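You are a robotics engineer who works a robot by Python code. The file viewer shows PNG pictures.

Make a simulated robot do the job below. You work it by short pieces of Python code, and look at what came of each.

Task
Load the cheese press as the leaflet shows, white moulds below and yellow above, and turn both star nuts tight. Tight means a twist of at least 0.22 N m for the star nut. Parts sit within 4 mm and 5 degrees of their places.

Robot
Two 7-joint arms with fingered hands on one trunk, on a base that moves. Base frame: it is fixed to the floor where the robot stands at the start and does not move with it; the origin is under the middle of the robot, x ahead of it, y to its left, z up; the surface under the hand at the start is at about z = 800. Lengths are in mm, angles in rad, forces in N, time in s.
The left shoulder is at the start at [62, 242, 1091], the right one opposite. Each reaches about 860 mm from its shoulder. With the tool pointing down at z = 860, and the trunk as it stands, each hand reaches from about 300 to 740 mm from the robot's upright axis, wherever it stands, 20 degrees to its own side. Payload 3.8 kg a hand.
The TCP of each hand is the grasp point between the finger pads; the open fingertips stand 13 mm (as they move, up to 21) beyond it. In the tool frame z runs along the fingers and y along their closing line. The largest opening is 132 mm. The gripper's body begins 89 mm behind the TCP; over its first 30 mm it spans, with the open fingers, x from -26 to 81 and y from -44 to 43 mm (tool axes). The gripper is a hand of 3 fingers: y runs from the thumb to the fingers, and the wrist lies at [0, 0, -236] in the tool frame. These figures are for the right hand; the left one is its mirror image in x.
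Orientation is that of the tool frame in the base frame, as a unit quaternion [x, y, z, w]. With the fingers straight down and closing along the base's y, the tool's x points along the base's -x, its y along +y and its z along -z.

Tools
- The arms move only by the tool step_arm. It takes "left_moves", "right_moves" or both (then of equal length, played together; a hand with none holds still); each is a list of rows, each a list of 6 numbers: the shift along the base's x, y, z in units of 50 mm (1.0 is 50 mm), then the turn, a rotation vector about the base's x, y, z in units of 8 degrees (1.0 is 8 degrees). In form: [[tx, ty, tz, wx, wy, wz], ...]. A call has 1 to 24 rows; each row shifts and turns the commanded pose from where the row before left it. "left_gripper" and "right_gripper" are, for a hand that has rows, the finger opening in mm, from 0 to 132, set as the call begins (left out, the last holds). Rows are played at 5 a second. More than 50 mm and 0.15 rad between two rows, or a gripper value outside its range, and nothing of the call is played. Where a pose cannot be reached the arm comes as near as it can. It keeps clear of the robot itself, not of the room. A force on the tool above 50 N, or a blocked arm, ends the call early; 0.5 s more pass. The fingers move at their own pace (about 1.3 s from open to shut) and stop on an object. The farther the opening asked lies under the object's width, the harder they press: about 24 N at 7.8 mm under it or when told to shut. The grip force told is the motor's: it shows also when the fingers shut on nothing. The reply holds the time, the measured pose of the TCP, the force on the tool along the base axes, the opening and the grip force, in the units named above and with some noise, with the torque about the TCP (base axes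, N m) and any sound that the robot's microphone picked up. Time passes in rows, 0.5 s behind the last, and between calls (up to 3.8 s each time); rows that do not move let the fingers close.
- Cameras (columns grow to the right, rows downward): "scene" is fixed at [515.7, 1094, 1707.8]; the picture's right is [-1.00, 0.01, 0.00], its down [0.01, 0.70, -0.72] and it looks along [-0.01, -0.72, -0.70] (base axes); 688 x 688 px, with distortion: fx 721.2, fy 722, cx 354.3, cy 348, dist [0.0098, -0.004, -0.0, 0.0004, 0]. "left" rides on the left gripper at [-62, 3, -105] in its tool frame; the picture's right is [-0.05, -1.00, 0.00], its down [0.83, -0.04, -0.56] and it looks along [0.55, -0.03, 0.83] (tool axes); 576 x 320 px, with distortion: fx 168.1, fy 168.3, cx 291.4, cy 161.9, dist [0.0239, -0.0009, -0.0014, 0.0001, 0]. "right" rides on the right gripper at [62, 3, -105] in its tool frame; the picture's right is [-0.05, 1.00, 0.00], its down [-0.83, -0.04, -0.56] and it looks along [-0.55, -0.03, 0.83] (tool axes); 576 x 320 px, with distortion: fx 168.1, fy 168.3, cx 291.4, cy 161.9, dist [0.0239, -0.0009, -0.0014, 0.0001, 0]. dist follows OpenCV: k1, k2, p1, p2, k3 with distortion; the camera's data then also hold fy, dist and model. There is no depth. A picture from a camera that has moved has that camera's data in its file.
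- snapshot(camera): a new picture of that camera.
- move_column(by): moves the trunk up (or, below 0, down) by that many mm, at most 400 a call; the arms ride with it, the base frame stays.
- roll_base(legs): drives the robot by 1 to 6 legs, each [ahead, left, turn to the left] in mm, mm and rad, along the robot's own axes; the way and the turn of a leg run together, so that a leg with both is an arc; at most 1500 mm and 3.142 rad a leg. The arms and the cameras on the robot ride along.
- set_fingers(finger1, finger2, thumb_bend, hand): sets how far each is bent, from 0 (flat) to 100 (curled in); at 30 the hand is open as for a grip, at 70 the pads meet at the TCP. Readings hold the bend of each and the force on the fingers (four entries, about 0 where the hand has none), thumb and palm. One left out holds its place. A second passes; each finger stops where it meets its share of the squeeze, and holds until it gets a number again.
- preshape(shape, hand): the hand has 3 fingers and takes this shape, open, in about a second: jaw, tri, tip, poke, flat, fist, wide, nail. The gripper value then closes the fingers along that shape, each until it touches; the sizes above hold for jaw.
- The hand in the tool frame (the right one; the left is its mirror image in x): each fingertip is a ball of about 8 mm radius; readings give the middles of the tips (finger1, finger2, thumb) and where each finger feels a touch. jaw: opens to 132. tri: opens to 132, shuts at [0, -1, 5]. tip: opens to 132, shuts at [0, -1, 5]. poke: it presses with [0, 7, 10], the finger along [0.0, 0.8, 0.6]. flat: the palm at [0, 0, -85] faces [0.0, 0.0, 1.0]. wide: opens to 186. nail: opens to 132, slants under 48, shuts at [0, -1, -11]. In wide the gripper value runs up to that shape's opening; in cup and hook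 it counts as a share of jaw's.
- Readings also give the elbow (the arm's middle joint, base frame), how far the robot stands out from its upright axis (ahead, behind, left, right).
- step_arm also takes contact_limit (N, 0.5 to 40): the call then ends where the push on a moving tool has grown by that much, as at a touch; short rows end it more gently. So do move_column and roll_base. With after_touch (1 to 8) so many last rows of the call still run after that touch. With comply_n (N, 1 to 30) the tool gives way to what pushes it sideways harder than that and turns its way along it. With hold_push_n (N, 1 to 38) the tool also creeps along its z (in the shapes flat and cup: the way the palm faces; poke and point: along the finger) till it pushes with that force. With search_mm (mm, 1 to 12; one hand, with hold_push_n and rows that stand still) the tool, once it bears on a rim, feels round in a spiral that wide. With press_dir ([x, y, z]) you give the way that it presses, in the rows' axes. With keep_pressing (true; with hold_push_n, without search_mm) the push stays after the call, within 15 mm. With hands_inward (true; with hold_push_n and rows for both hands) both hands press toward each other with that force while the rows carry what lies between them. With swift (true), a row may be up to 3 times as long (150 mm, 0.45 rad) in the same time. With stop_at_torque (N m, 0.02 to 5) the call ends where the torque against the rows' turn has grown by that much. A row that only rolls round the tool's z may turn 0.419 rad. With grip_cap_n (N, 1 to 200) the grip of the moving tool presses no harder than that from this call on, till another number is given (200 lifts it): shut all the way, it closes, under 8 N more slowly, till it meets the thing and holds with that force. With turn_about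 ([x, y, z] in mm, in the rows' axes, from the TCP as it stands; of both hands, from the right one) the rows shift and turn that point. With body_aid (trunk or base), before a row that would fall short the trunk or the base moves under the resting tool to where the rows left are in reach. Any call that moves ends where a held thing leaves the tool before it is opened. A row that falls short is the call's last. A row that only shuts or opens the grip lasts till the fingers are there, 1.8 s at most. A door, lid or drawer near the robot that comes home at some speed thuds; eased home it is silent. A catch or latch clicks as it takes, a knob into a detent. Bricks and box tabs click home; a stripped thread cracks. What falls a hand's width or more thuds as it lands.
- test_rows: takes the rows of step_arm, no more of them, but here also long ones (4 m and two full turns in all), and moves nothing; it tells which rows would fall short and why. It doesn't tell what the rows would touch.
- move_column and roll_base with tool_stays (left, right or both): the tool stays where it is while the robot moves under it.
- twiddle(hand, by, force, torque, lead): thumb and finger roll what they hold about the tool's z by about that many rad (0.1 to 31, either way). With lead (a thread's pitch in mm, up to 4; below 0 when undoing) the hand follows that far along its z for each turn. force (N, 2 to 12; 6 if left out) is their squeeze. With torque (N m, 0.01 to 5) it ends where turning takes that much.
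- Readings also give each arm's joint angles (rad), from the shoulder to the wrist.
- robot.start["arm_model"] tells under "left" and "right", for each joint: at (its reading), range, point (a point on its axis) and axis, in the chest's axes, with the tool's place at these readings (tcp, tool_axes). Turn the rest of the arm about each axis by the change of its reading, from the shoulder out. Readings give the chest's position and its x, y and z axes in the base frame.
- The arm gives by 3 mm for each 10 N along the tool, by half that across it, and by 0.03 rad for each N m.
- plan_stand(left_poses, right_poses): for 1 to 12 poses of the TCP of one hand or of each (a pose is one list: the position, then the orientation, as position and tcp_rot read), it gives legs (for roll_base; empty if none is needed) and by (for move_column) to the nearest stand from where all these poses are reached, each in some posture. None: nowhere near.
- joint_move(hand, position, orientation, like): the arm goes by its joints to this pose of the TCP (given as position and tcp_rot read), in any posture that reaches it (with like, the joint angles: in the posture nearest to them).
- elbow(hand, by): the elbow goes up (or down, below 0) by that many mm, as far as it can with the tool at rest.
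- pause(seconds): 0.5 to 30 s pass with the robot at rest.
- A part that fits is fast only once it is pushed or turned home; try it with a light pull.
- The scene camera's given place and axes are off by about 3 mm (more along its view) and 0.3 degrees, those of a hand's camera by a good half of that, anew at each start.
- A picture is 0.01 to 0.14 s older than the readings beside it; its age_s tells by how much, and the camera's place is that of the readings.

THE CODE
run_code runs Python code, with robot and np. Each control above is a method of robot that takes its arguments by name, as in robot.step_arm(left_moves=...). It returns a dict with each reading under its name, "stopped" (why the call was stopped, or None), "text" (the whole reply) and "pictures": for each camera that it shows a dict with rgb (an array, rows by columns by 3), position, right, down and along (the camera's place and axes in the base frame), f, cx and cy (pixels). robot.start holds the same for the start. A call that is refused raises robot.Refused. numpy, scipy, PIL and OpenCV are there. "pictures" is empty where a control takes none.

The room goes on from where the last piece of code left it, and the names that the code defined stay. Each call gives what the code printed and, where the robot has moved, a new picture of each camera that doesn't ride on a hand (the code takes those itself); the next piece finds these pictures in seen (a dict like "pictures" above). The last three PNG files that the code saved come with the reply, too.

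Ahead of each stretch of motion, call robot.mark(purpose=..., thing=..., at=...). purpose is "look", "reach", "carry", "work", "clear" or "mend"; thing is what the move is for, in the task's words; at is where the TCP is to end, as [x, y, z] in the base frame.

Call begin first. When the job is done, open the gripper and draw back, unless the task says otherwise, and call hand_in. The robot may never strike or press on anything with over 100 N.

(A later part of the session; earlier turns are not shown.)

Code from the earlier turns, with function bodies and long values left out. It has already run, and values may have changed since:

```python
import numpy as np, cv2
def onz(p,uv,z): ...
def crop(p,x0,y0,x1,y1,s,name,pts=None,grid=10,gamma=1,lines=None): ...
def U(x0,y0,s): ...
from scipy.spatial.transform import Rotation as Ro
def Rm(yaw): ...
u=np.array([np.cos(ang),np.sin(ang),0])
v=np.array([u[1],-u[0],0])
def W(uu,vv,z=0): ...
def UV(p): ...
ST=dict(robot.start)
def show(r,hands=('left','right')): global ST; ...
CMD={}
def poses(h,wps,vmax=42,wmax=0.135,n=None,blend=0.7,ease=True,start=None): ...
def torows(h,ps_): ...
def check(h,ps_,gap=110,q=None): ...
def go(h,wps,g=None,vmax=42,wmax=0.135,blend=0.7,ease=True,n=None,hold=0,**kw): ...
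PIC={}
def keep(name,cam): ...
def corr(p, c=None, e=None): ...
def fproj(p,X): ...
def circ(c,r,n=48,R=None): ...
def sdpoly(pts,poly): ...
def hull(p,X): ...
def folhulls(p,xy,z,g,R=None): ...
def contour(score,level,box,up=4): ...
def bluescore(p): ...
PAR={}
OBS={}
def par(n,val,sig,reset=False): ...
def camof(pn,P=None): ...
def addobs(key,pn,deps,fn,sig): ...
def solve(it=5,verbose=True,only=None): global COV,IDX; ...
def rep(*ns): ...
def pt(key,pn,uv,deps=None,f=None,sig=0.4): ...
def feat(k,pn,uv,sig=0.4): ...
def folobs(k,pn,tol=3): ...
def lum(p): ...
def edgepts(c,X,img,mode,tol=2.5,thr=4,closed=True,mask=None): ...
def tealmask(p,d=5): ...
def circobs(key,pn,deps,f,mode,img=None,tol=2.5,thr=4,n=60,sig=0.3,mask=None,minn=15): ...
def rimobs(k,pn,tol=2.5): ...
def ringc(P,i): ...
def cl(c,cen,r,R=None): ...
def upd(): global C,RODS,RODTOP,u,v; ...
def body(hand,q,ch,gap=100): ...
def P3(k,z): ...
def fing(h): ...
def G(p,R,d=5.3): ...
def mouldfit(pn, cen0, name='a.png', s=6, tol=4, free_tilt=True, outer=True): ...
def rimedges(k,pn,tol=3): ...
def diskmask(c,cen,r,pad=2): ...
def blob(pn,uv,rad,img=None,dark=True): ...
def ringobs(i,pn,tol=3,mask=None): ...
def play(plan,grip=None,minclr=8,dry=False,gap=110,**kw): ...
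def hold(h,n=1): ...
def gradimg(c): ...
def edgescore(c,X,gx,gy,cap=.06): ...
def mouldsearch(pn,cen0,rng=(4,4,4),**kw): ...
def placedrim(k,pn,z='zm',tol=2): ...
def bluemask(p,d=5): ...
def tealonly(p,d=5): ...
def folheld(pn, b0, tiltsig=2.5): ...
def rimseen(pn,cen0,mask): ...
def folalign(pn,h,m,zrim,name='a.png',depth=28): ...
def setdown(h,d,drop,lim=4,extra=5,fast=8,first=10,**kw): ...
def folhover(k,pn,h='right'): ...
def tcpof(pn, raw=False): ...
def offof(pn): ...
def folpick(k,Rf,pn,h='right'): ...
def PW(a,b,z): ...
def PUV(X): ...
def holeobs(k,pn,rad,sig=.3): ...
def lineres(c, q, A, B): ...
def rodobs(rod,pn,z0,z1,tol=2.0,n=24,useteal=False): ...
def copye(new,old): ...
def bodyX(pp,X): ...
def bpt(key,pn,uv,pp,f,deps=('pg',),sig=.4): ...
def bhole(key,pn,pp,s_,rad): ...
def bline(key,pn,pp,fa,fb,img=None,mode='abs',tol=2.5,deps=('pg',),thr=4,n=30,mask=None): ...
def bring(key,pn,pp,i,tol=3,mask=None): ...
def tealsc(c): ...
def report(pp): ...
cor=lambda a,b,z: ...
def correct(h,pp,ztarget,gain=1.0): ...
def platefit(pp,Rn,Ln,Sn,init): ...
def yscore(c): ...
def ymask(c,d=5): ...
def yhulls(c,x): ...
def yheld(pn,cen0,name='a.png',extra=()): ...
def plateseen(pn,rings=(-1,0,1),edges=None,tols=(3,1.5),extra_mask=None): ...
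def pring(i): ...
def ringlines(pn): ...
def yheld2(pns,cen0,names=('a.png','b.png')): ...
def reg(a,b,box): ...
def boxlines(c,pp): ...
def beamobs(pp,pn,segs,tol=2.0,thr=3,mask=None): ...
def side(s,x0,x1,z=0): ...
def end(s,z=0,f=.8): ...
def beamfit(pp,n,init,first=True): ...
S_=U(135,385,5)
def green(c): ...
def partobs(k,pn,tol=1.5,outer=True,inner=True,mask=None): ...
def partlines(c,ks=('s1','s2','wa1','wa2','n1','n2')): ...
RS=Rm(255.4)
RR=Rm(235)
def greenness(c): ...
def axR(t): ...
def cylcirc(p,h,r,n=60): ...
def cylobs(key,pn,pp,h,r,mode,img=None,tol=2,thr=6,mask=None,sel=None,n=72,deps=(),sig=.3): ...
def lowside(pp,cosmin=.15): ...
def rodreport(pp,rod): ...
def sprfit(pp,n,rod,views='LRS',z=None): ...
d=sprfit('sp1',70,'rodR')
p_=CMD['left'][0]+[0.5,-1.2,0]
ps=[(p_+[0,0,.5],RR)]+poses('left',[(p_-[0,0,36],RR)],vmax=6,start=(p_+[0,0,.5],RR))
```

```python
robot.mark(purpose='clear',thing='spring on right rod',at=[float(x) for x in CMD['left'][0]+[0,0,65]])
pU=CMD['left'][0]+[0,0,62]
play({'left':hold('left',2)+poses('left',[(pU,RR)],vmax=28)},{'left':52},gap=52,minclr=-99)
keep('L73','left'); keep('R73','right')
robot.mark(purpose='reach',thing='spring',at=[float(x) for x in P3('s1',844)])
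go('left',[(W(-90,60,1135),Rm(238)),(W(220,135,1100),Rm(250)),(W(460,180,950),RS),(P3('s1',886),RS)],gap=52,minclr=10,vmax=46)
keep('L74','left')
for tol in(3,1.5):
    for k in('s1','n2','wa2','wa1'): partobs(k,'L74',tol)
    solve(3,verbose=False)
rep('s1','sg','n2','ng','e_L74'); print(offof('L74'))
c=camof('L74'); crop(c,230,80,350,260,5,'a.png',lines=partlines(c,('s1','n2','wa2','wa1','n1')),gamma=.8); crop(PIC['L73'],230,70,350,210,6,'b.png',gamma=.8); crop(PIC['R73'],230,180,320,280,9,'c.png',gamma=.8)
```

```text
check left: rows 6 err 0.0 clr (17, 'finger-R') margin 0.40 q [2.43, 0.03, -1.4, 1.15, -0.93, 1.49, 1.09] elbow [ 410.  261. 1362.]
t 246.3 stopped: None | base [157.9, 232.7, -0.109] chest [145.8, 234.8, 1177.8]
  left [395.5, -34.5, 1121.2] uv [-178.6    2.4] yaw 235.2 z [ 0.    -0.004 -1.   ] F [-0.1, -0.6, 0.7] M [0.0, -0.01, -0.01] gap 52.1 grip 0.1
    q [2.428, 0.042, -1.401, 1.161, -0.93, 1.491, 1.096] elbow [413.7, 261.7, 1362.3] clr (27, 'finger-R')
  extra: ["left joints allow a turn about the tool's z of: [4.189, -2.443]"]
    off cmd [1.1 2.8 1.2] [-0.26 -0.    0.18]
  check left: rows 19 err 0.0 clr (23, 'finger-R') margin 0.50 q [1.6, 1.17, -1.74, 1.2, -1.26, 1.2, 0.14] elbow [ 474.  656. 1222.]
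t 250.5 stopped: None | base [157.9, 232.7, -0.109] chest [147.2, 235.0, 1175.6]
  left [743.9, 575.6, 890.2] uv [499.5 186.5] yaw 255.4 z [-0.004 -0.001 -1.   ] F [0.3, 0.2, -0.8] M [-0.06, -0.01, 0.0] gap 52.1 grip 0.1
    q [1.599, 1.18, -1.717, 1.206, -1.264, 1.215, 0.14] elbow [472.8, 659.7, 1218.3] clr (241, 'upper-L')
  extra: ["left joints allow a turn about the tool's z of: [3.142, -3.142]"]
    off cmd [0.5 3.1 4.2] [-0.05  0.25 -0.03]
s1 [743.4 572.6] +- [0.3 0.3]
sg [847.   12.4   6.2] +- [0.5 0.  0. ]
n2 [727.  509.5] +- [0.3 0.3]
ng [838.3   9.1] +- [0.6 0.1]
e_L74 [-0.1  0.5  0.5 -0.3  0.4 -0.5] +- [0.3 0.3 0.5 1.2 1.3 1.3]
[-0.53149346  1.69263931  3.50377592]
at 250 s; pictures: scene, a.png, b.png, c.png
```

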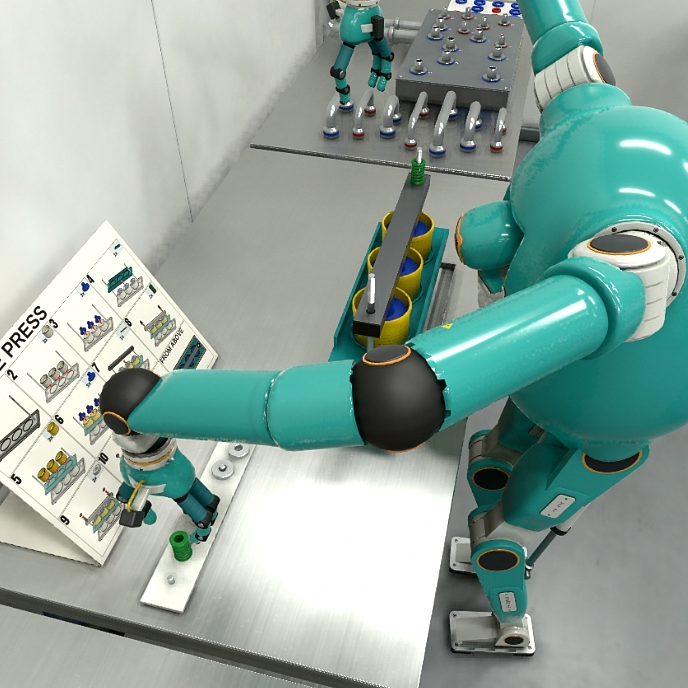

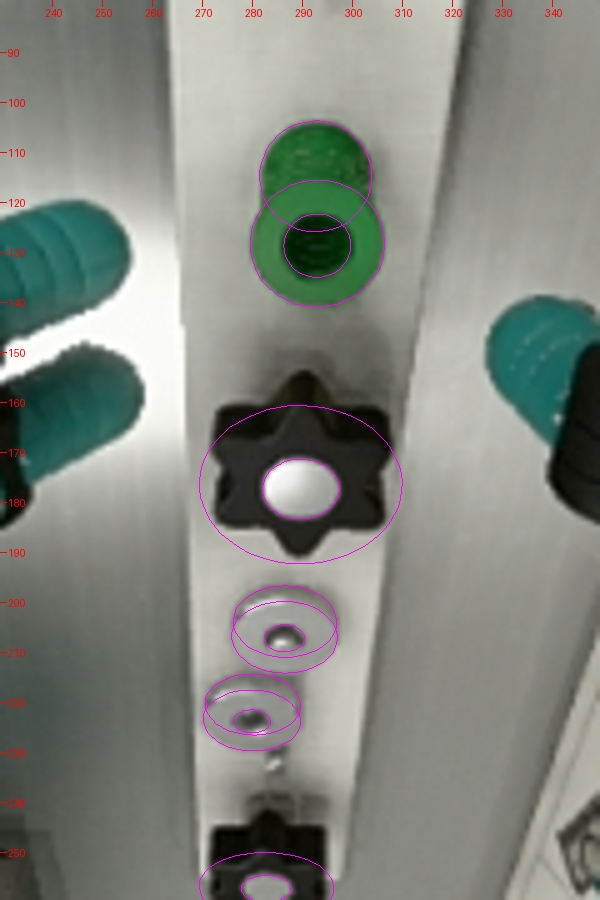

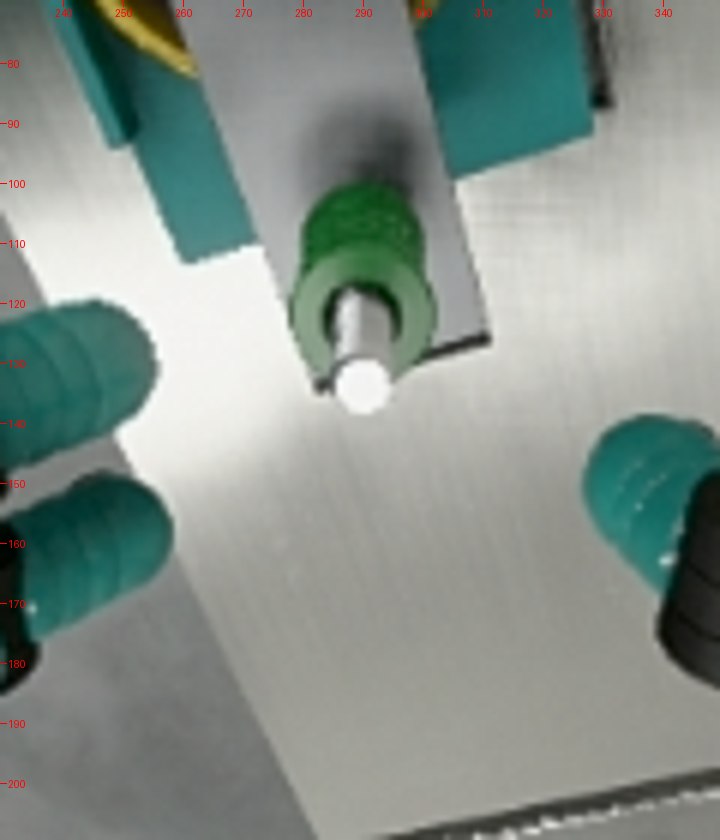

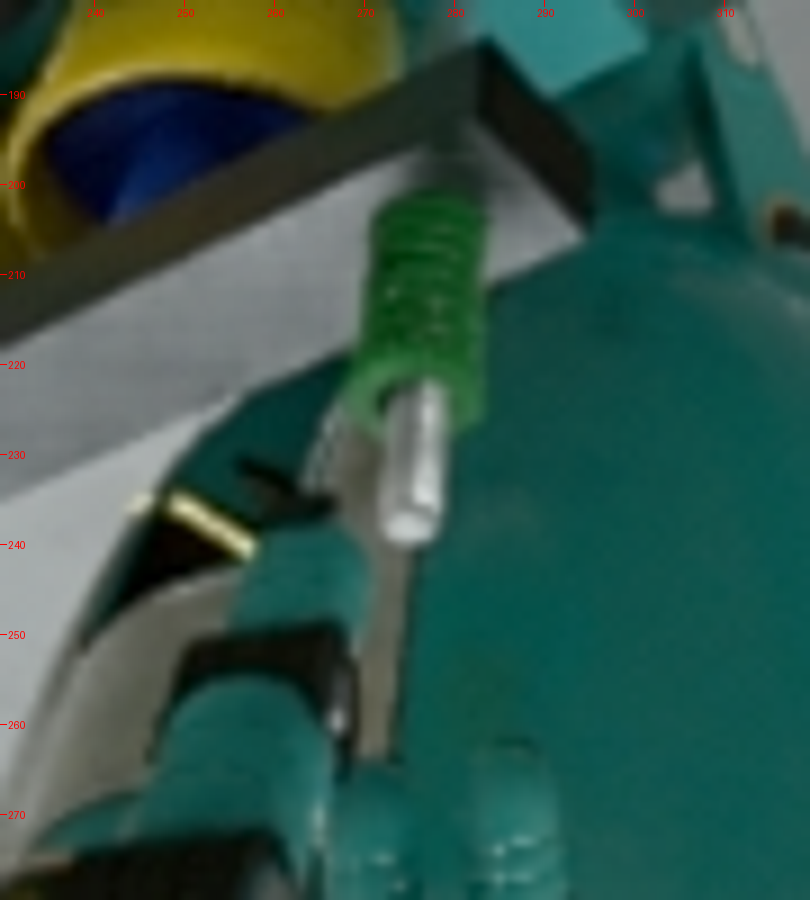

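```python
o=offof('L74')
pS=P3('s1',843.5)+1.3*v-o*[.8,.8,.6]
go('left',[(pS,RS)],vmax=16,gap=54)
r=go('left',[(CMD['left'][0],None)],g=10,n=1,grip_cap_n=8,gap=40); fing('left'); print(r.get('left_touch'))
assert 15<r['left_finger_gap']<23
keep('L75','left')
robot.mark(purpose='carry',thing='spring',at=[float(x) for x in P3('rodL',1058)])
ty=RS.apply([0,1,0]); pH=P3('rodL',1132)-1.2*ty
go('left',[(pS+[0,0,55],RS),(W(440,160,1010),RS),(W(290,70,1150),RS),(pH+[0,0,22],RS),(pH,RS)],gap=30,minclr=8,vmax=44,blend=.6,hold=1); fing('left')
keep('L76','left'); keep('R76','right'); keep('S76','scene')
d=sprfit('sp2',76,'rodL',views='L'); crop(PIC['L75'],230,90,350,210,7,'b.png',gamma=.8)
```

```text
check left: rows 5 err 0.0 clr (234, 'upper-L') margin 0.81 q [1.53, 1.12, -1.73, 1.16, -1.28, 1.13, 0.14] elbow [ 482.  650. 1196.]
t 251.9 stopped: None | base [157.9, 232.7, -0.109] chest [146.4, 234.6, 1177.0]
  left [745.9, 573.8, 844.3] uv [498.2 188.9] yaw 255.4 z [-0.002 -0.001 -1.   ] F [0.0, 0.1, 1.0] M [-0.01, -0.01, -0.04] gap 52.1 grip 0.0
    q [1.531, 1.11, -1.752, 1.136, -1.251, 1.131, 0.115] elbow [484.8, 645.2, 1199.1] clr (234, 'upper-L')
  extra: ["left joints allow a turn about the tool's z of: [3.142, -2.967]"]
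    off cmd [0.8 2.9 2.9] [-0.07  0.09 -0.03]
  check left: rows 1 err 0.0 clr (234, 'upper-L') margin 0.81 q [1.53, 1.11, -1.76, 1.15, -1.26, 1.12, 0.13] elbow [ 482.  647. 1198.]
t 253.1 stopped: None | base [157.9, 232.7, -0.109] chest [146.3, 234.6, 1177.0]
  left [745.7, 573.6, 844.4] uv [498.  188.7] yaw 255.4 z [-0.002 -0.001 -1.   ] F [-0.2, 0.0, 0.2] M [0.0, 0.02, -0.02] gap 18.6 grip 7.8
    q [1.531, 1.11, -1.752, 1.138, -1.251, 1.129, 0.115] elbow [484.8, 645.2, 1199.1] clr (234, 'upper-L')
  extra: ['left_mean force: [0.2, 0.01, 0.08]', 'left_touch: [[-9.2, 10.9, 5.2], [9.2, 11.0, 4.9], [-0.5, -9.8, 4.6]]', 'right_mean force: [0.03, 0.29, -0.32]', "left joints allow a turn about the tool's z of: [3.142, -2.967]"]
    off cmd [0.6 2.7 3. ] [-0.07  0.09 -0.03]
   tips [[-12.1, 16.2, 5.8], [11.2, 17.5, 5.2], [-0.1, -17.1, 2.9]] forces [3.3, 2.8, 0.0, 0.0, 6.0, 0.0] bend [65.0, 65.0, 65.0]
[[-9.2, 10.9, 5.2], [9.2, 11.0, 4.9], [-0.5, -9.8, 4.6]]
  check left: rows 16 err 0.0 clr (27, 'finger-L') margin 0.38 q [2.29, 1.15, -1.54, 2.13, -0.96, 1.45, 1.23] elbow [ 436.  607. 1386.]
t 256.5 stopped: None | base [157.9, 232.7, -0.109] chest [145.2, 235.2, 1178.8]
  left [483.4, 313.0, 1132.4] uv [179.9   0.3] yaw 255.5 z [ 0.  0. -1.] F [0.5, 0.5, -1.2] M [-0.03, -0.02, -0.02] gap 18.5 grip 8.0
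    q [2.251, 1.155, -1.515, 2.131, -0.967, 1.468, 1.239] elbow [438.7, 609.8, 1382.8] clr (25, 'finger-L')
  extra: ['left_touch: [[-9.4, 11.0, 5.1], [8.6, 11.6, 5.2], [-0.1, -9.7, 4.5]]', "left joints allow a turn about the tool's z of: [4.538, -2.269]"]
    off cmd [-0.8  0.6  0.4] [0.   0.   0.06]
   tips [[-12.2, 16.4, 4.5], [11.2, 17.5, 5.2], [-0.1, -17.1, 2.9]] forces [3.2, 2.9, 0.0, 0.0, 6.0, 0.0] bend [65.0, 65.0, 65.0]
rodL L76 24 off -0.4 sd 0.49
bottom [ 480.4  312.9 1097.1] off u,v -0.51 -2.71 tilt deg u,v [-1.2 -0. ]
sp2 [ 480.4  312.9 1097.1   -5.6  -21.1] +- [0.3 0.7 0.9 5.7 6.2]
at 257 s; pictures: scene, a.png, b.png
```

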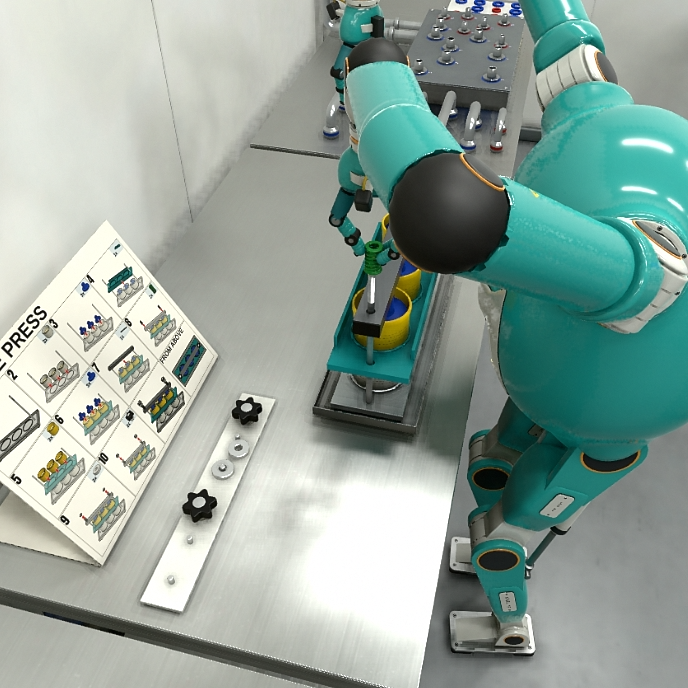

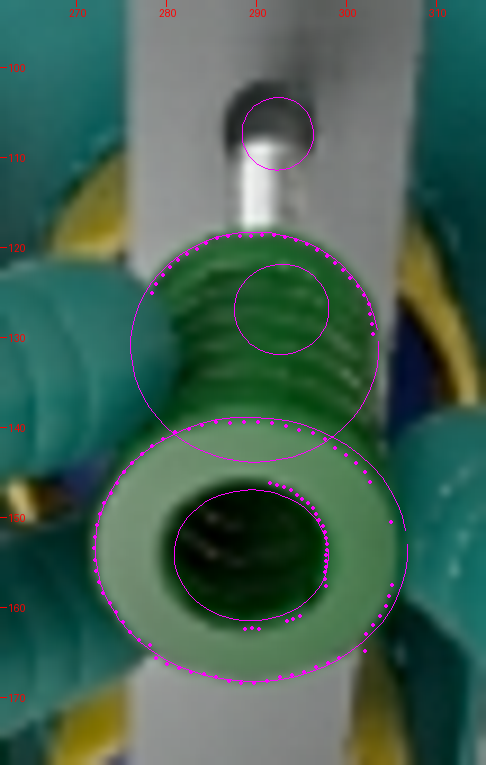

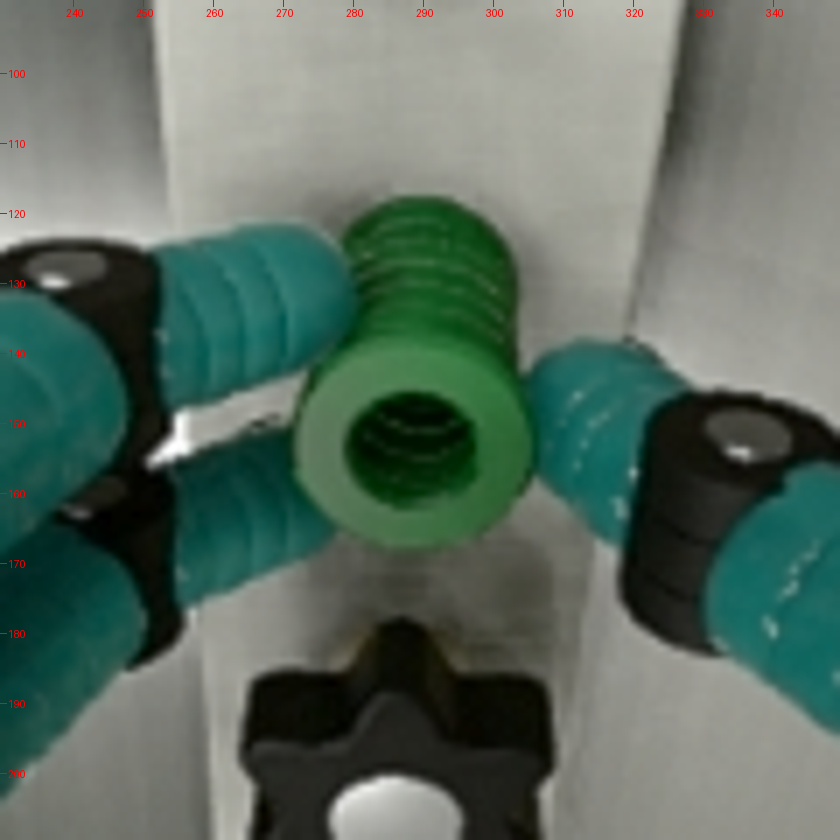

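```python
def sprfit(pp,n,rod,views='LRS',z=None):
    gp=np.array(ST['left_position'])+CMD['left'][1].apply([0,1.6,35]); par(pp,np.r_[gp,0,0],[2,2,2,40,40],reset=True); Q={}
    for vw in views: rodobs(rod,vw+str(n),1028,1062 if vw=='L' else 1082)
    for tol in(3,2,1.3):
        for vw in views:
            pn=vw+str(n); c=camof(pn); g=greenness(c); q=[cylobs(pp+'b',pn,pp,.8,12.2,'down',g,tol,8,sel=lowside(pp))]
            if vw=='L': q+=[cylobs(pp+'t',pn,pp,38,12.2,'abs',None,tol,8),cylobs(pp+'i',pn,pp,38,6.55,'up',None,tol,8)]
            Q[vw]=np.vstack(q)
        solve(3,verbose=False)
    d=rodreport(pp,rod)
    for vw,f in zip(views,'abc'):
        c=camof(vw+str(n)); L=[fproj(c,cylcirc(PAR[pp],h_,r_)) for h_,r_ in((0,12.2),(38,12.2),(38,6.55))]+[cl(c,P3(rod,z_),5) for z_ in(1023,1087)]
        A=np.vstack(L); b=np.r_[np.maximum(A.min(0)-10,0),A.max(0)+10].astype(int); crop(c,*b,10,f+'.png',lines=L,pts=Q[vw],gamma=.8)
    return d
d=sprfit('sp2',76,'rodL',views='LS')
```

```text
rodL L76 24 off 0.0 sd 0.53
rodL S76 24 off -0.15 sd 0.24
bottom [ 480.7  313.4 1097.7] off u,v 0.09 -2.47 tilt deg u,v [-1.5 -1. ]
sp2 [ 480.7  313.4 1097.7  -22.7  -20.8] +- [0.3 0.6 0.7 5.5 5.6]
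at 257 s; pictures: a.png, b.png
```

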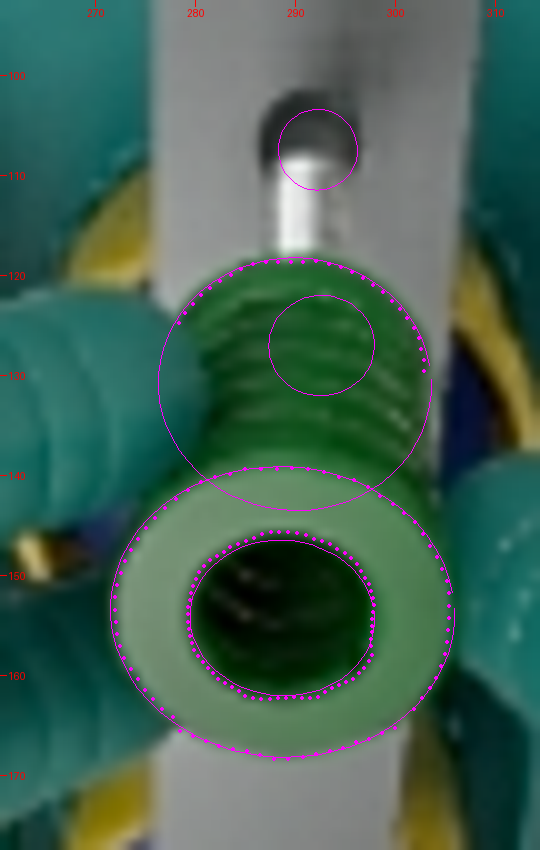

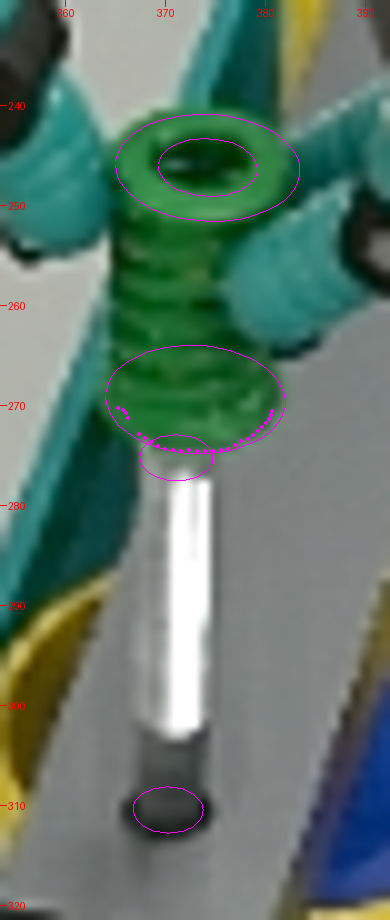

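```python
r=setdown('left',2.5*v+0.3*u,74.5,lim=4,first=5,fast=7,extra=4,gap=30,minclr=-99)
keep('L77','left'); keep('S77','scene')
crop(PIC['L77'],230,70,350,210,6,'a.png',gamma=.8); crop(PIC['S77'],335,250,415,345,9,'b.png')
```

```text
check left: rows 13 err 0.0 clr (6, 'finger-L') margin 0.28 q [2.13, 1.11, -1.6, 2.23, -1.15, 1.31, 1.32] elbow [ 460.  603. 1355.]
t 257.9 stopped: stopped in row 4 (left hand): the force on the tool changed by as much as was asked; the commanded pose now lies on the row's line, as far along as the tool got | base [157.8, 232.8, -0.109] chest [144.9, 235.5, 1179.1]
  left [488.2, 314.3, 1121.6] uv [182.3   4.6] yaw 255.5 z [-0.002 -0.001 -1.   ] F [0.1, -0.9, -0.1] M [0.02, 0.0, 0.03] gap 18.4 grip 8.1
    q [2.222, 1.148, -1.522, 2.135, -0.997, 1.45, 1.237] elbow [441.8, 605.8, 1374.4] clr (13, 'finger-L')
  extra: ['left_touch: [[-8.8, 11.7, 4.6], [9.0, 11.4, 4.9], [-0.5, -10.0, 4.6]]', "left joints allow a turn about the tool's z of: [4.538, -2.269]", "stopped in row 4 (left hand): the force on the tool changed by as much as was asked; the commanded pose now lies on the row's line, as far along as the tool got"]
    off cmd [1.5 2.3 0. ] [-0.07  0.09  0.06]
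at 258 s; pictures: scene, a.png, b.png
```

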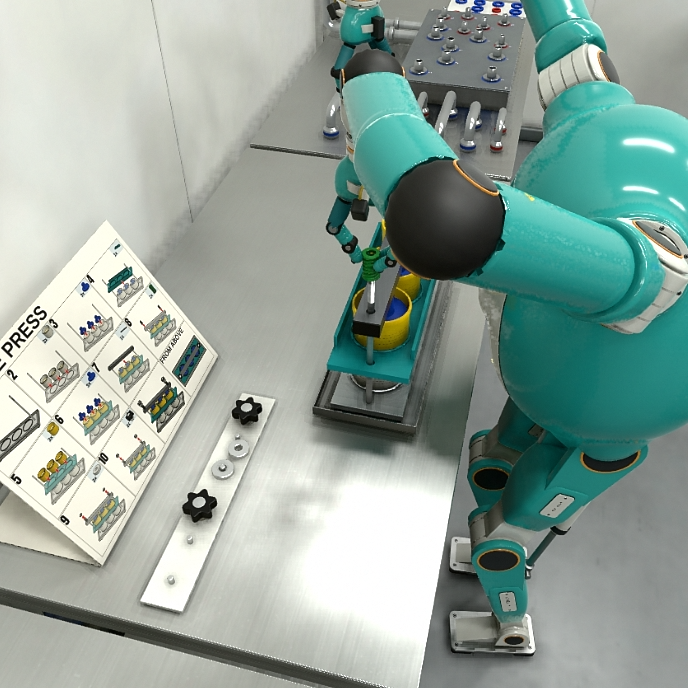

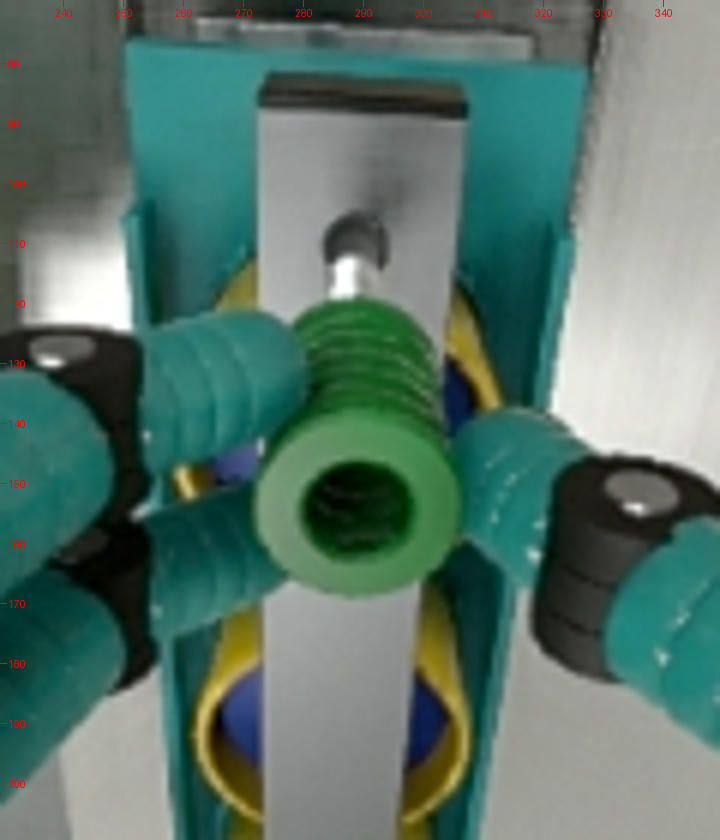

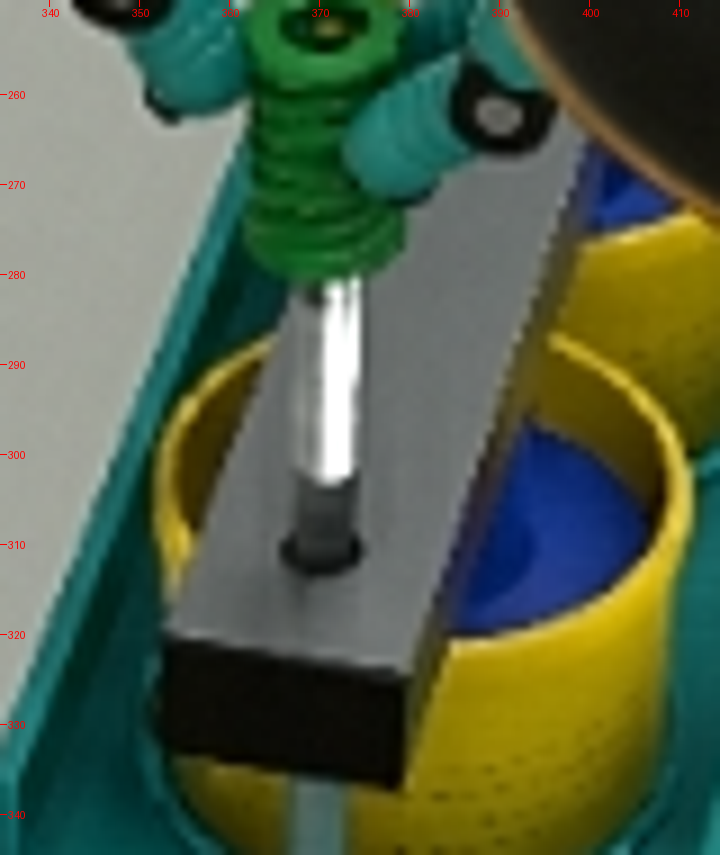

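```python
d=sprfit('sp3',77,'rodL',views='LS')
```

```text
rodL L77 6 off -0.65 sd 0.48
rodL S77 23 off -0.1 sd 0.33
bottom [ 484.5  313.1 1086.8] off u,v 0.73 1.16 tilt deg u,v [0.7 1.2]
sp3 [ 484.5  313.1 1086.8   24.     7.1] +- [0.3 0.6 0.7 5.9 5.7]
at 258 s; pictures: a.png, b.png
```

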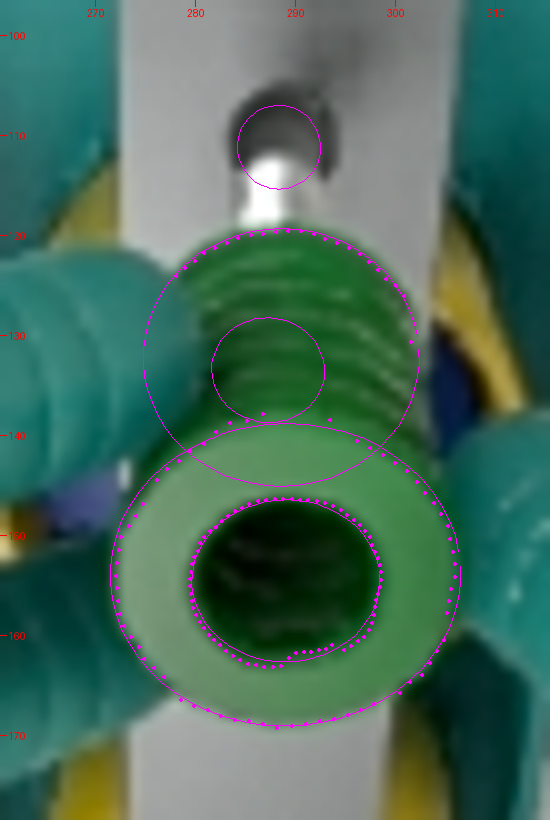

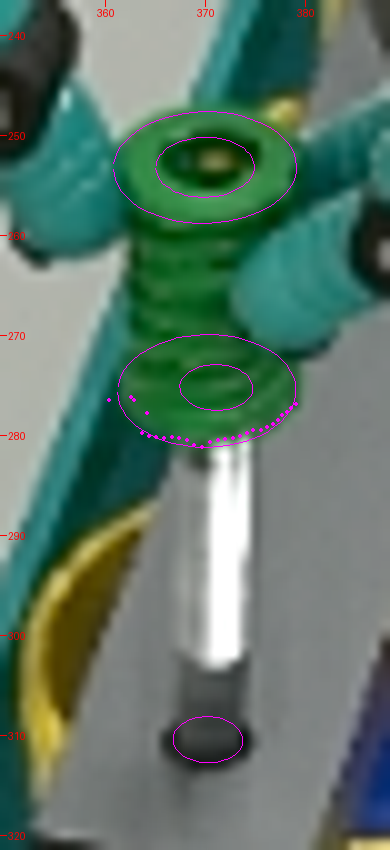

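```python
p_=CMD['left'][0]-1.3*u-1.6*v
ps=[(p_+[0,0,.8],RS)]+poses('left',[(p_-[0,0,68],RS)],vmax=6,start=(p_+[0,0,.8],RS))
r=play({'left':ps},gap=30,minclr=-99,contact_limit=4)
keep('L78','left'); keep('S78','scene')
crop(PIC['L78'],230,70,350,210,6,'a.png',gamma=.8); crop(PIC['S78'],335,250,415,345,9,'b.png')
```

```text
check left: rows 14 err 0.0 clr (8, 'finger-L') margin 0.28 q [2.13, 1.1, -1.6, 2.24, -1.15, 1.31, 1.33] elbow [ 461.  602. 1355.]
t 261.4 stopped: None | base [157.9, 232.7, -0.109] chest [144.6, 235.3, 1178.3]
  left [485.4, 311.8, 1056.7] uv [179.2   2.5] yaw 255.5 z [-0.    -0.003 -1.   ] F [-0.3, 0.2, 2.9] M [0.02, 0.02, -0.01] gap 18.7 grip 8.2
    q [2.114, 1.115, -1.58, 2.234, -1.152, 1.326, 1.321] elbow [464.1, 604.4, 1351.0] clr (2, 'finger-L')
  extra: ['left_touch: [[-8.5, 10.8, 5.5], [9.3, 11.0, 5.3], [1.5, -9.8, 3.8]]', "left joints allow a turn about the tool's z of: [4.363, -2.269]"]
    off cmd [0.5 0.6 3.1] [-0.16  0.02  0.06]
at 261 s; pictures: scene, a.png, b.png
```

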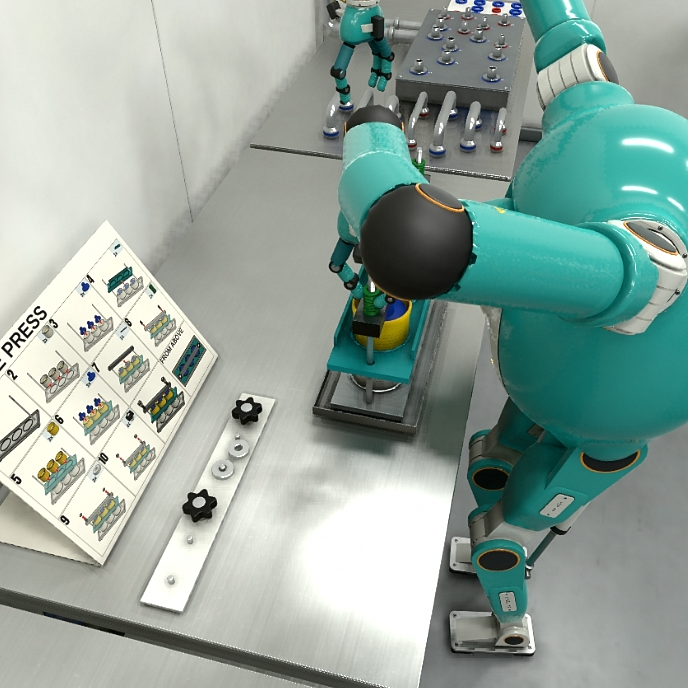

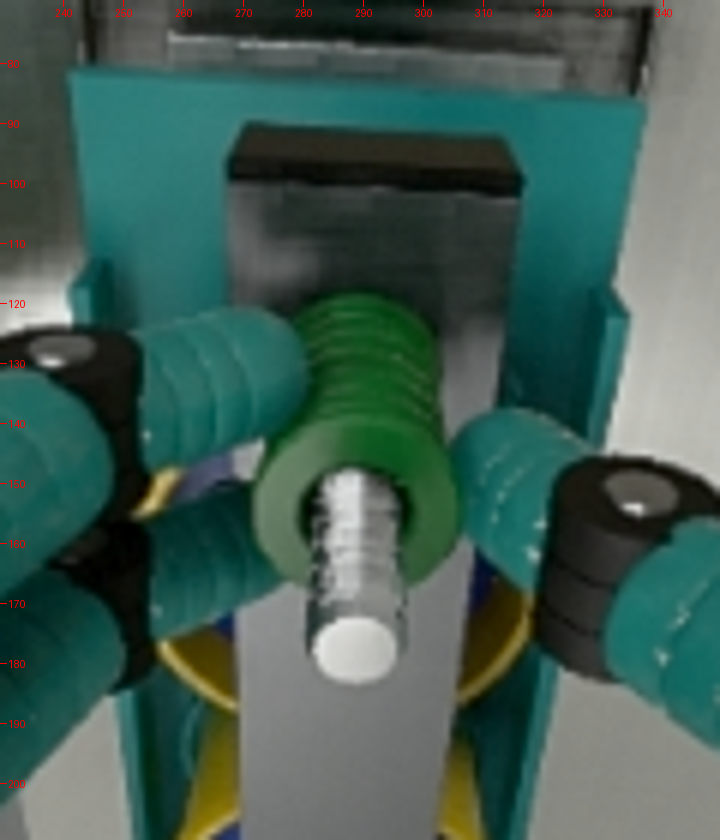

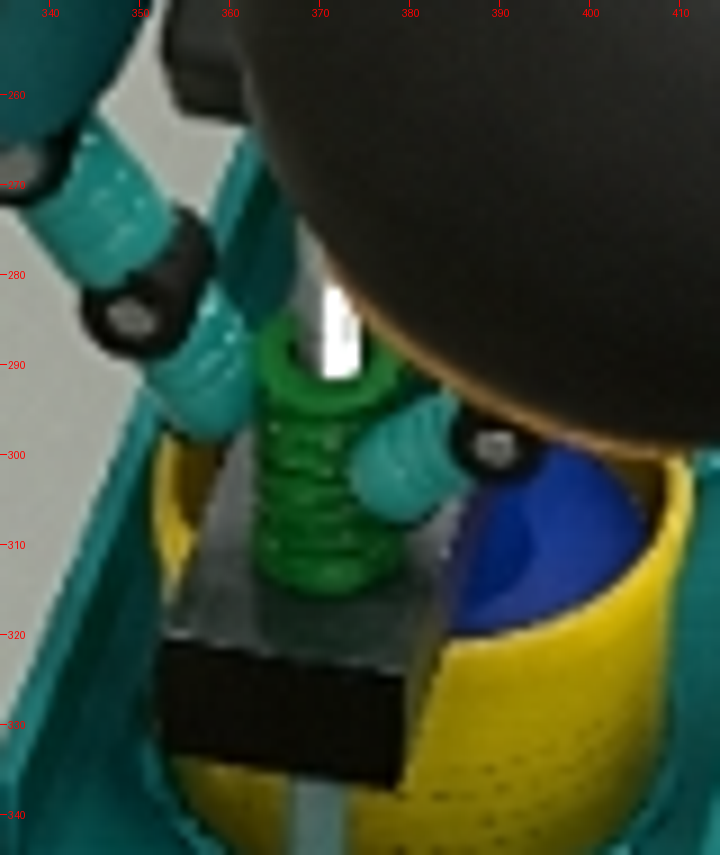

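```python
upd()
c=camof('L74')
for row in(120,205,222):
    g=lum(c)[row-1:row+2].mean(0); print(row,[(x,int(g[x])) for x in range(261,273)],[(x,int(g[x])) for x in range(296,320)])
c=camof('S67')
for X,Y in((28,1080),(240,1132),(701,74),(535,42)): print(UV(onz(c,S_(X,Y),809)[0]).round(1))
c=camof('L68'); L_=U(190,30,4)
for X,Y in((297,200),(530,211),(316,790),(452,790)): print(UV(onz(c,L_(X,Y),809)[0]).round(1))
for k in('wa1','wa2','n1','n2'): print(k,UV(P3(k,0)).round(1))
rep('wg')
```

```text
120 [(261, 165), (262, 155), (263, 155), (264, 153), (265, 171), (266, 183), (267, 168), (268, 167), (269, 168), (270, 166), (271, 163), (272, 163)] [(296, 59), (297, 59), (298, 58), (299, 57), (300, 56), (301, 56), (302, 50), (303, 45), (304, 61), (305, 104), (306, 113), (307, 118), (308, 122), (309, 126), (310, 133), (311, 137), (312, 141), (313, 147), (314, 153), (315, 157), (316, 137), (317, 94), (318, 97), (319, 103)]
205 [(261, 85), (262, 85), (263, 86), (264, 87), (265, 87), (266, 73), (267, 79), (268, 149), (269, 186), (270, 175), (271, 172), (272, 173)] [(296, 128), (297, 112), (298, 142), (299, 148), (300, 159), (301, 167), (302, 174), (303, 179), (304, 170), (305, 103), (306, 84), (307, 95), (308, 106), (309, 111), (310, 111), (311, 111), (312, 116), (313, 115), (314, 116), (315, 117), (316, 119), (317, 121), (318, 120), (319, 120)]
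222 [(261, 83), (262, 76), (263, 77), (264, 80), (265, 82), (266, 79), (267, 68), (268, 88), (269, 146), (270, 133), (271, 123), (272, 130)] [(296, 178), (297, 181), (298, 182), (299, 184), (300, 184), (301, 188), (302, 152), (303, 90), (304, 83), (305, 97), (306, 104), (307, 104), (308, 105), (309, 112), (310, 111), (311, 111), (312, 111), (313, 114), (314, 115), (315, 116), (316, 116), (317, 116), (318, 116), (319, 116)]
[574.1 212.5 809. ]
[573.7 153.  809. ]
[197.2 154.9 809. ]
[197.3 213.3 809. ]
[573.9 155.5 809. ]
[574.5 213.  809. ]
[338.8 155.  809. ]
[341.7 214.8 809. ]
wa1 [311.1 175.4   0. ]
wa2 [352.9 185.    0. ]
n1 [248.  182.9   0. ]
n2 [431.4 186.5   0. ]
wg [815.3  16.4   6.2] +- [0.6 0.1 0.1]
at 261 s; pictures: none, as the robot has not moved
```

```python
robot.mark(purpose='clear',thing='spring on left rod',at=[float(x) for x in CMD['left'][0]+[0,0,65]])
r=show(robot.preshape(shape='nail',hand='left'),('left',)); fing('left')
pU=CMD['left'][0]+[0,0,68]
robot.mark(purpose='reach',thing='washer',at=[float(x) for x in P3('wa2',813)])
go('left',[(pU,RS),(W(270,95,1090),RS),(W(345,175,930),RS),(P3('wa2',850),RS)],g=44,gap=100,minclr=8,hold=1); fing('left')
keep('L79','left'); keep('S79','scene')
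for tol in(3,1.5):
    for k in('wa2','wa1','n1','n2'): partobs(k,'L79',tol)
    solve(3,verbose=False)
rep('wa1','wa2','wg','n1','n2','ng','e_L79'); print(offof('L79'))
c=camof('L79'); crop(c,200,30,380,260,4,'a.png',lines=partlines(c,('n2','wa2','wa1','n1')),gamma=.8); crop(PIC['S79'],170,360,290,500,7,'b.png')
```

```text
t 262.3 stopped: None | base [157.9, 232.7, -0.109] chest [144.9, 235.3, 1178.3]
  left [485.3, 313.4, 1054.9] uv [180.7   1.9] yaw 255.5 z [-0.    -0.003 -1.   ] F [0.3, 0.3, 0.4] M [-0.02, -0.01, -0.02] gap 123.6 grip 0.0
    q [2.112, 1.115, -1.581, 2.234, -1.154, 1.325, 1.321] elbow [461.5, 606.0, 1352.4] clr (44, 'palm-L')
   tips [[-12.3, 68.8, 7.5], [12.5, 69.0, 6.9], [0.4, -72.5, 5.2]] forces [0.0, 0.1, 0.1, 0.0, 0.0, 0.0] bend [33.0, 32.0, 32.0]
  check left: rows 14 err 0.0 clr (19, 'finger-L') margin 0.31 q [1.61, 1.0, -1.74, 1.44, -1.39, 1.12, 0.57] elbow [ 501.  612. 1211.]
t 265.4 stopped: None | base [157.9, 232.7, -0.109] chest [144.6, 235.5, 1178.7]
  left [707.5, 436.1, 851.9] uv [355.4 186.1] yaw 255.5 z [-0.    -0.003 -1.   ] F [0.2, -0.4, 0.2] M [0.02, 0.01, -0.05] gap 43.1 grip 0.1
    q [1.609, 0.998, -1.751, 1.426, -1.381, 1.115, 0.552] elbow [501.0, 610.0, 1212.2] clr (196, 'fore-L')
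  extra: ["left joints allow a turn about the tool's z of: [3.491, -2.443]"]
    off cmd [1.7 2.1 1.9] [-0.16  0.02  0.06]
   tips [[-11.8, 29.9, -10.4], [12.2, 30.0, -10.3], [-0.1, -30.5, -11.8]] forces [0.1, 0.0, 0.1, 0.0, 0.0, 0.0] bend [60.0, 60.0, 43.0]
wa1 [686. 396.] +- [0.2 0.3]
wa2 [705.6 434.2] +- [0.2 0.3]
wg [815.5  16.4   6.3] +- [0.6 0.1 0. ]
n1 [677.4 333.1] +- [0.3 0.4]
n2 [726.9 509.7] +- [0.3 0.3]
ng [838.4   9. ] +- [0.5 0.1]
e_L79 [ 0.5  0.4  0.8  0.2 -0.1  0.8] +- [0.3 0.3 0.3 1.3 1.3 1.2]
[1.14700568 1.3388616  2.04591318]
at 265 s; pictures: scene, a.png, b.png
```

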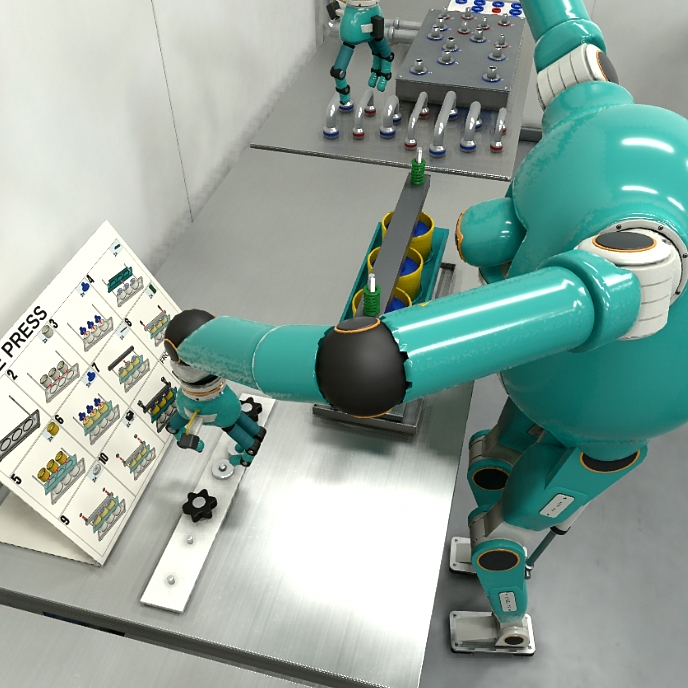

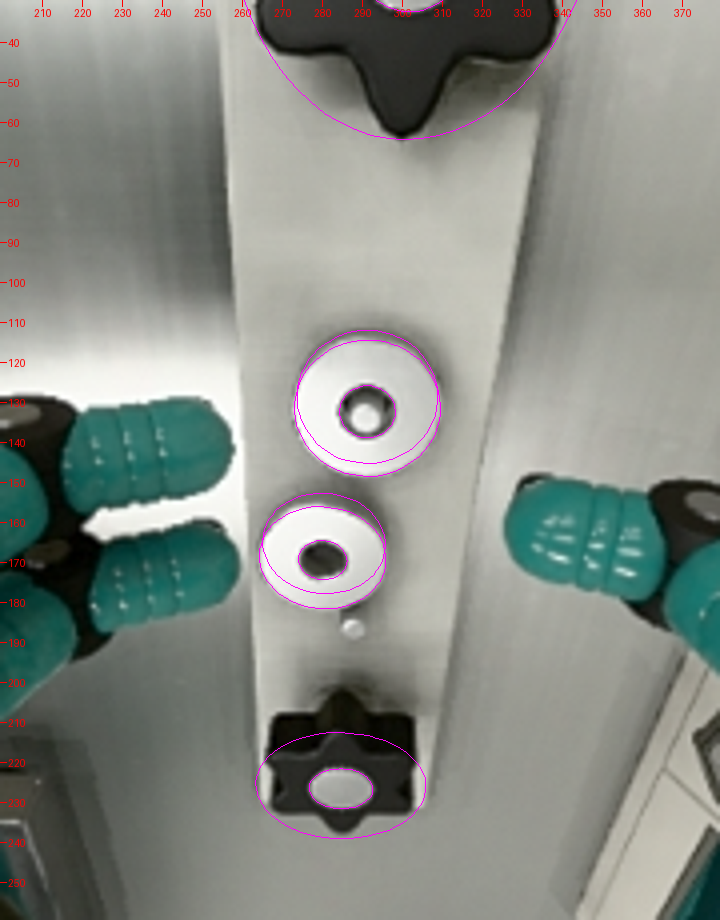

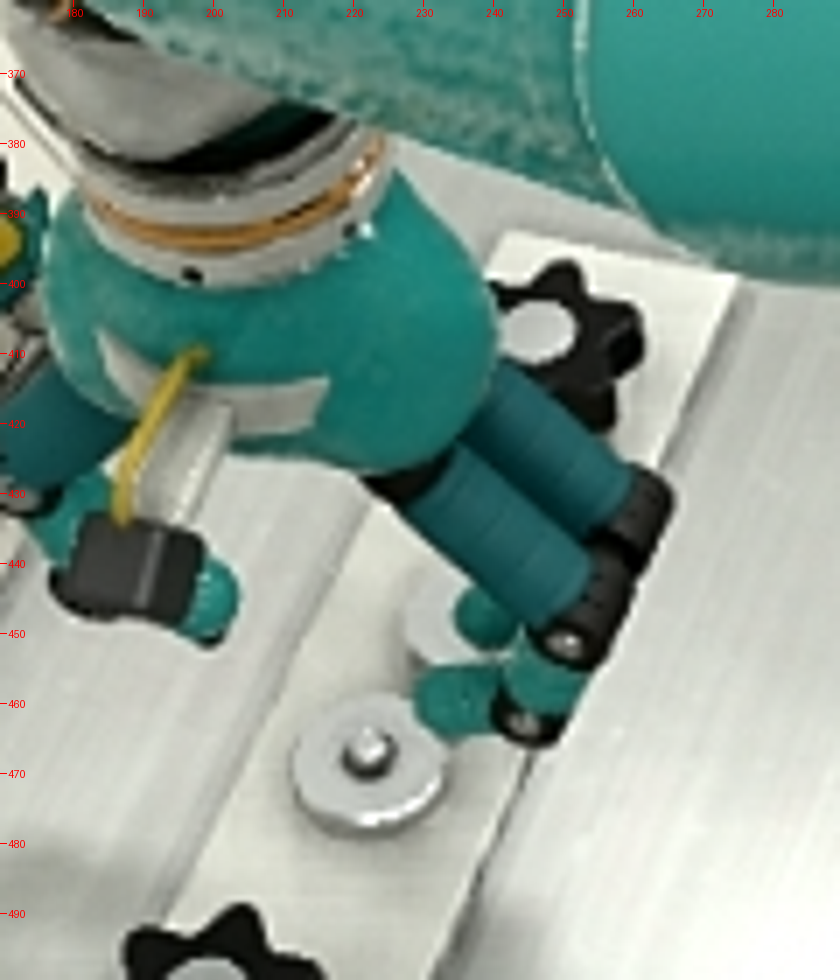

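```python
o=offof('L79'); RW=Rm(246); ty=RW.apply([0,1,0])
pW=P3('wa2',811.5)-1.0*ty-o*[.8,.8,.6]
r=go('left',[(pW+[0,0,14],RW),(pW,RW)],vmax=12,gap=44,blend=.3)
r=show(robot.step_arm(left_moves=[[0]*6]*4,hold_push_n=3),('left',)); fing('left'); print(r.get('left_touch'))
keep('L80','left'); c=camof('L80'); crop(c,220,90,360,230,6,'a.png',lines=partlines(c,('wa2','wa1')),gamma=.8)
```

```text
check left: rows 5 err 0.0 clr (188, 'fore-L') margin 0.81 q [1.54, 0.95, -1.76, 1.38, -1.42, 1.06, 0.4] elbow [ 506.  604. 1189.]
t 266.9 stopped: None | base [157.9, 232.7, -0.109] chest [144.5, 235.4, 1178.7]
  left [705.4, 434.8, 811.9] uv [353.6 184.4] yaw 246.1 z [-0.002 -0.001 -1.   ] F [-0.3, 0.4, -0.6] M [0.01, 0.01, 0.01] gap 43.1 grip 0.1
    q [1.538, 0.948, -1.751, 1.372, -1.415, 1.063, 0.386] elbow [504.2, 603.2, 1186.3] clr (190, 'fore-L')
  extra: ["left joints allow a turn about the tool's z of: [3.316, -2.618]"]
    off cmd [-0.2  2.1  1.6] [-0.06  0.1   0.08]
t 268.0 stopped: None | base [157.9, 232.7, -0.109] chest [144.5, 235.4, 1178.6]
  left [706.8, 434.9, 804.7] uv [354.1 185.7] yaw 246.1 z [-0.004 -0.001 -1.   ] F [-0.8, 0.3, 0.4] M [-0.01, 0.0, 0.0] gap 43.1 grip 0.0
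    q [1.529, 0.941, -1.752, 1.363, -1.419, 1.058, 0.384] elbow [505.1, 602.6, 1183.8] clr (190, 'fore-L')
  extra: ['left_mean force: [-0.12, 0.11, 0.0]', 'right_mean force: [-0.34, 0.09, -0.12]', "left joints allow a turn about the tool's z of: [3.316, -2.618]"]
   tips [[-11.8, 29.9, -10.4], [12.2, 30.0, -10.3], [-0.1, -30.5, -11.8]] forces [0.0, 0.0, 0.1, 0.1, 0.1, 0.0] bend [60.0, 60.0, 43.0]
None
at 268 s; pictures: scene, a.png
```

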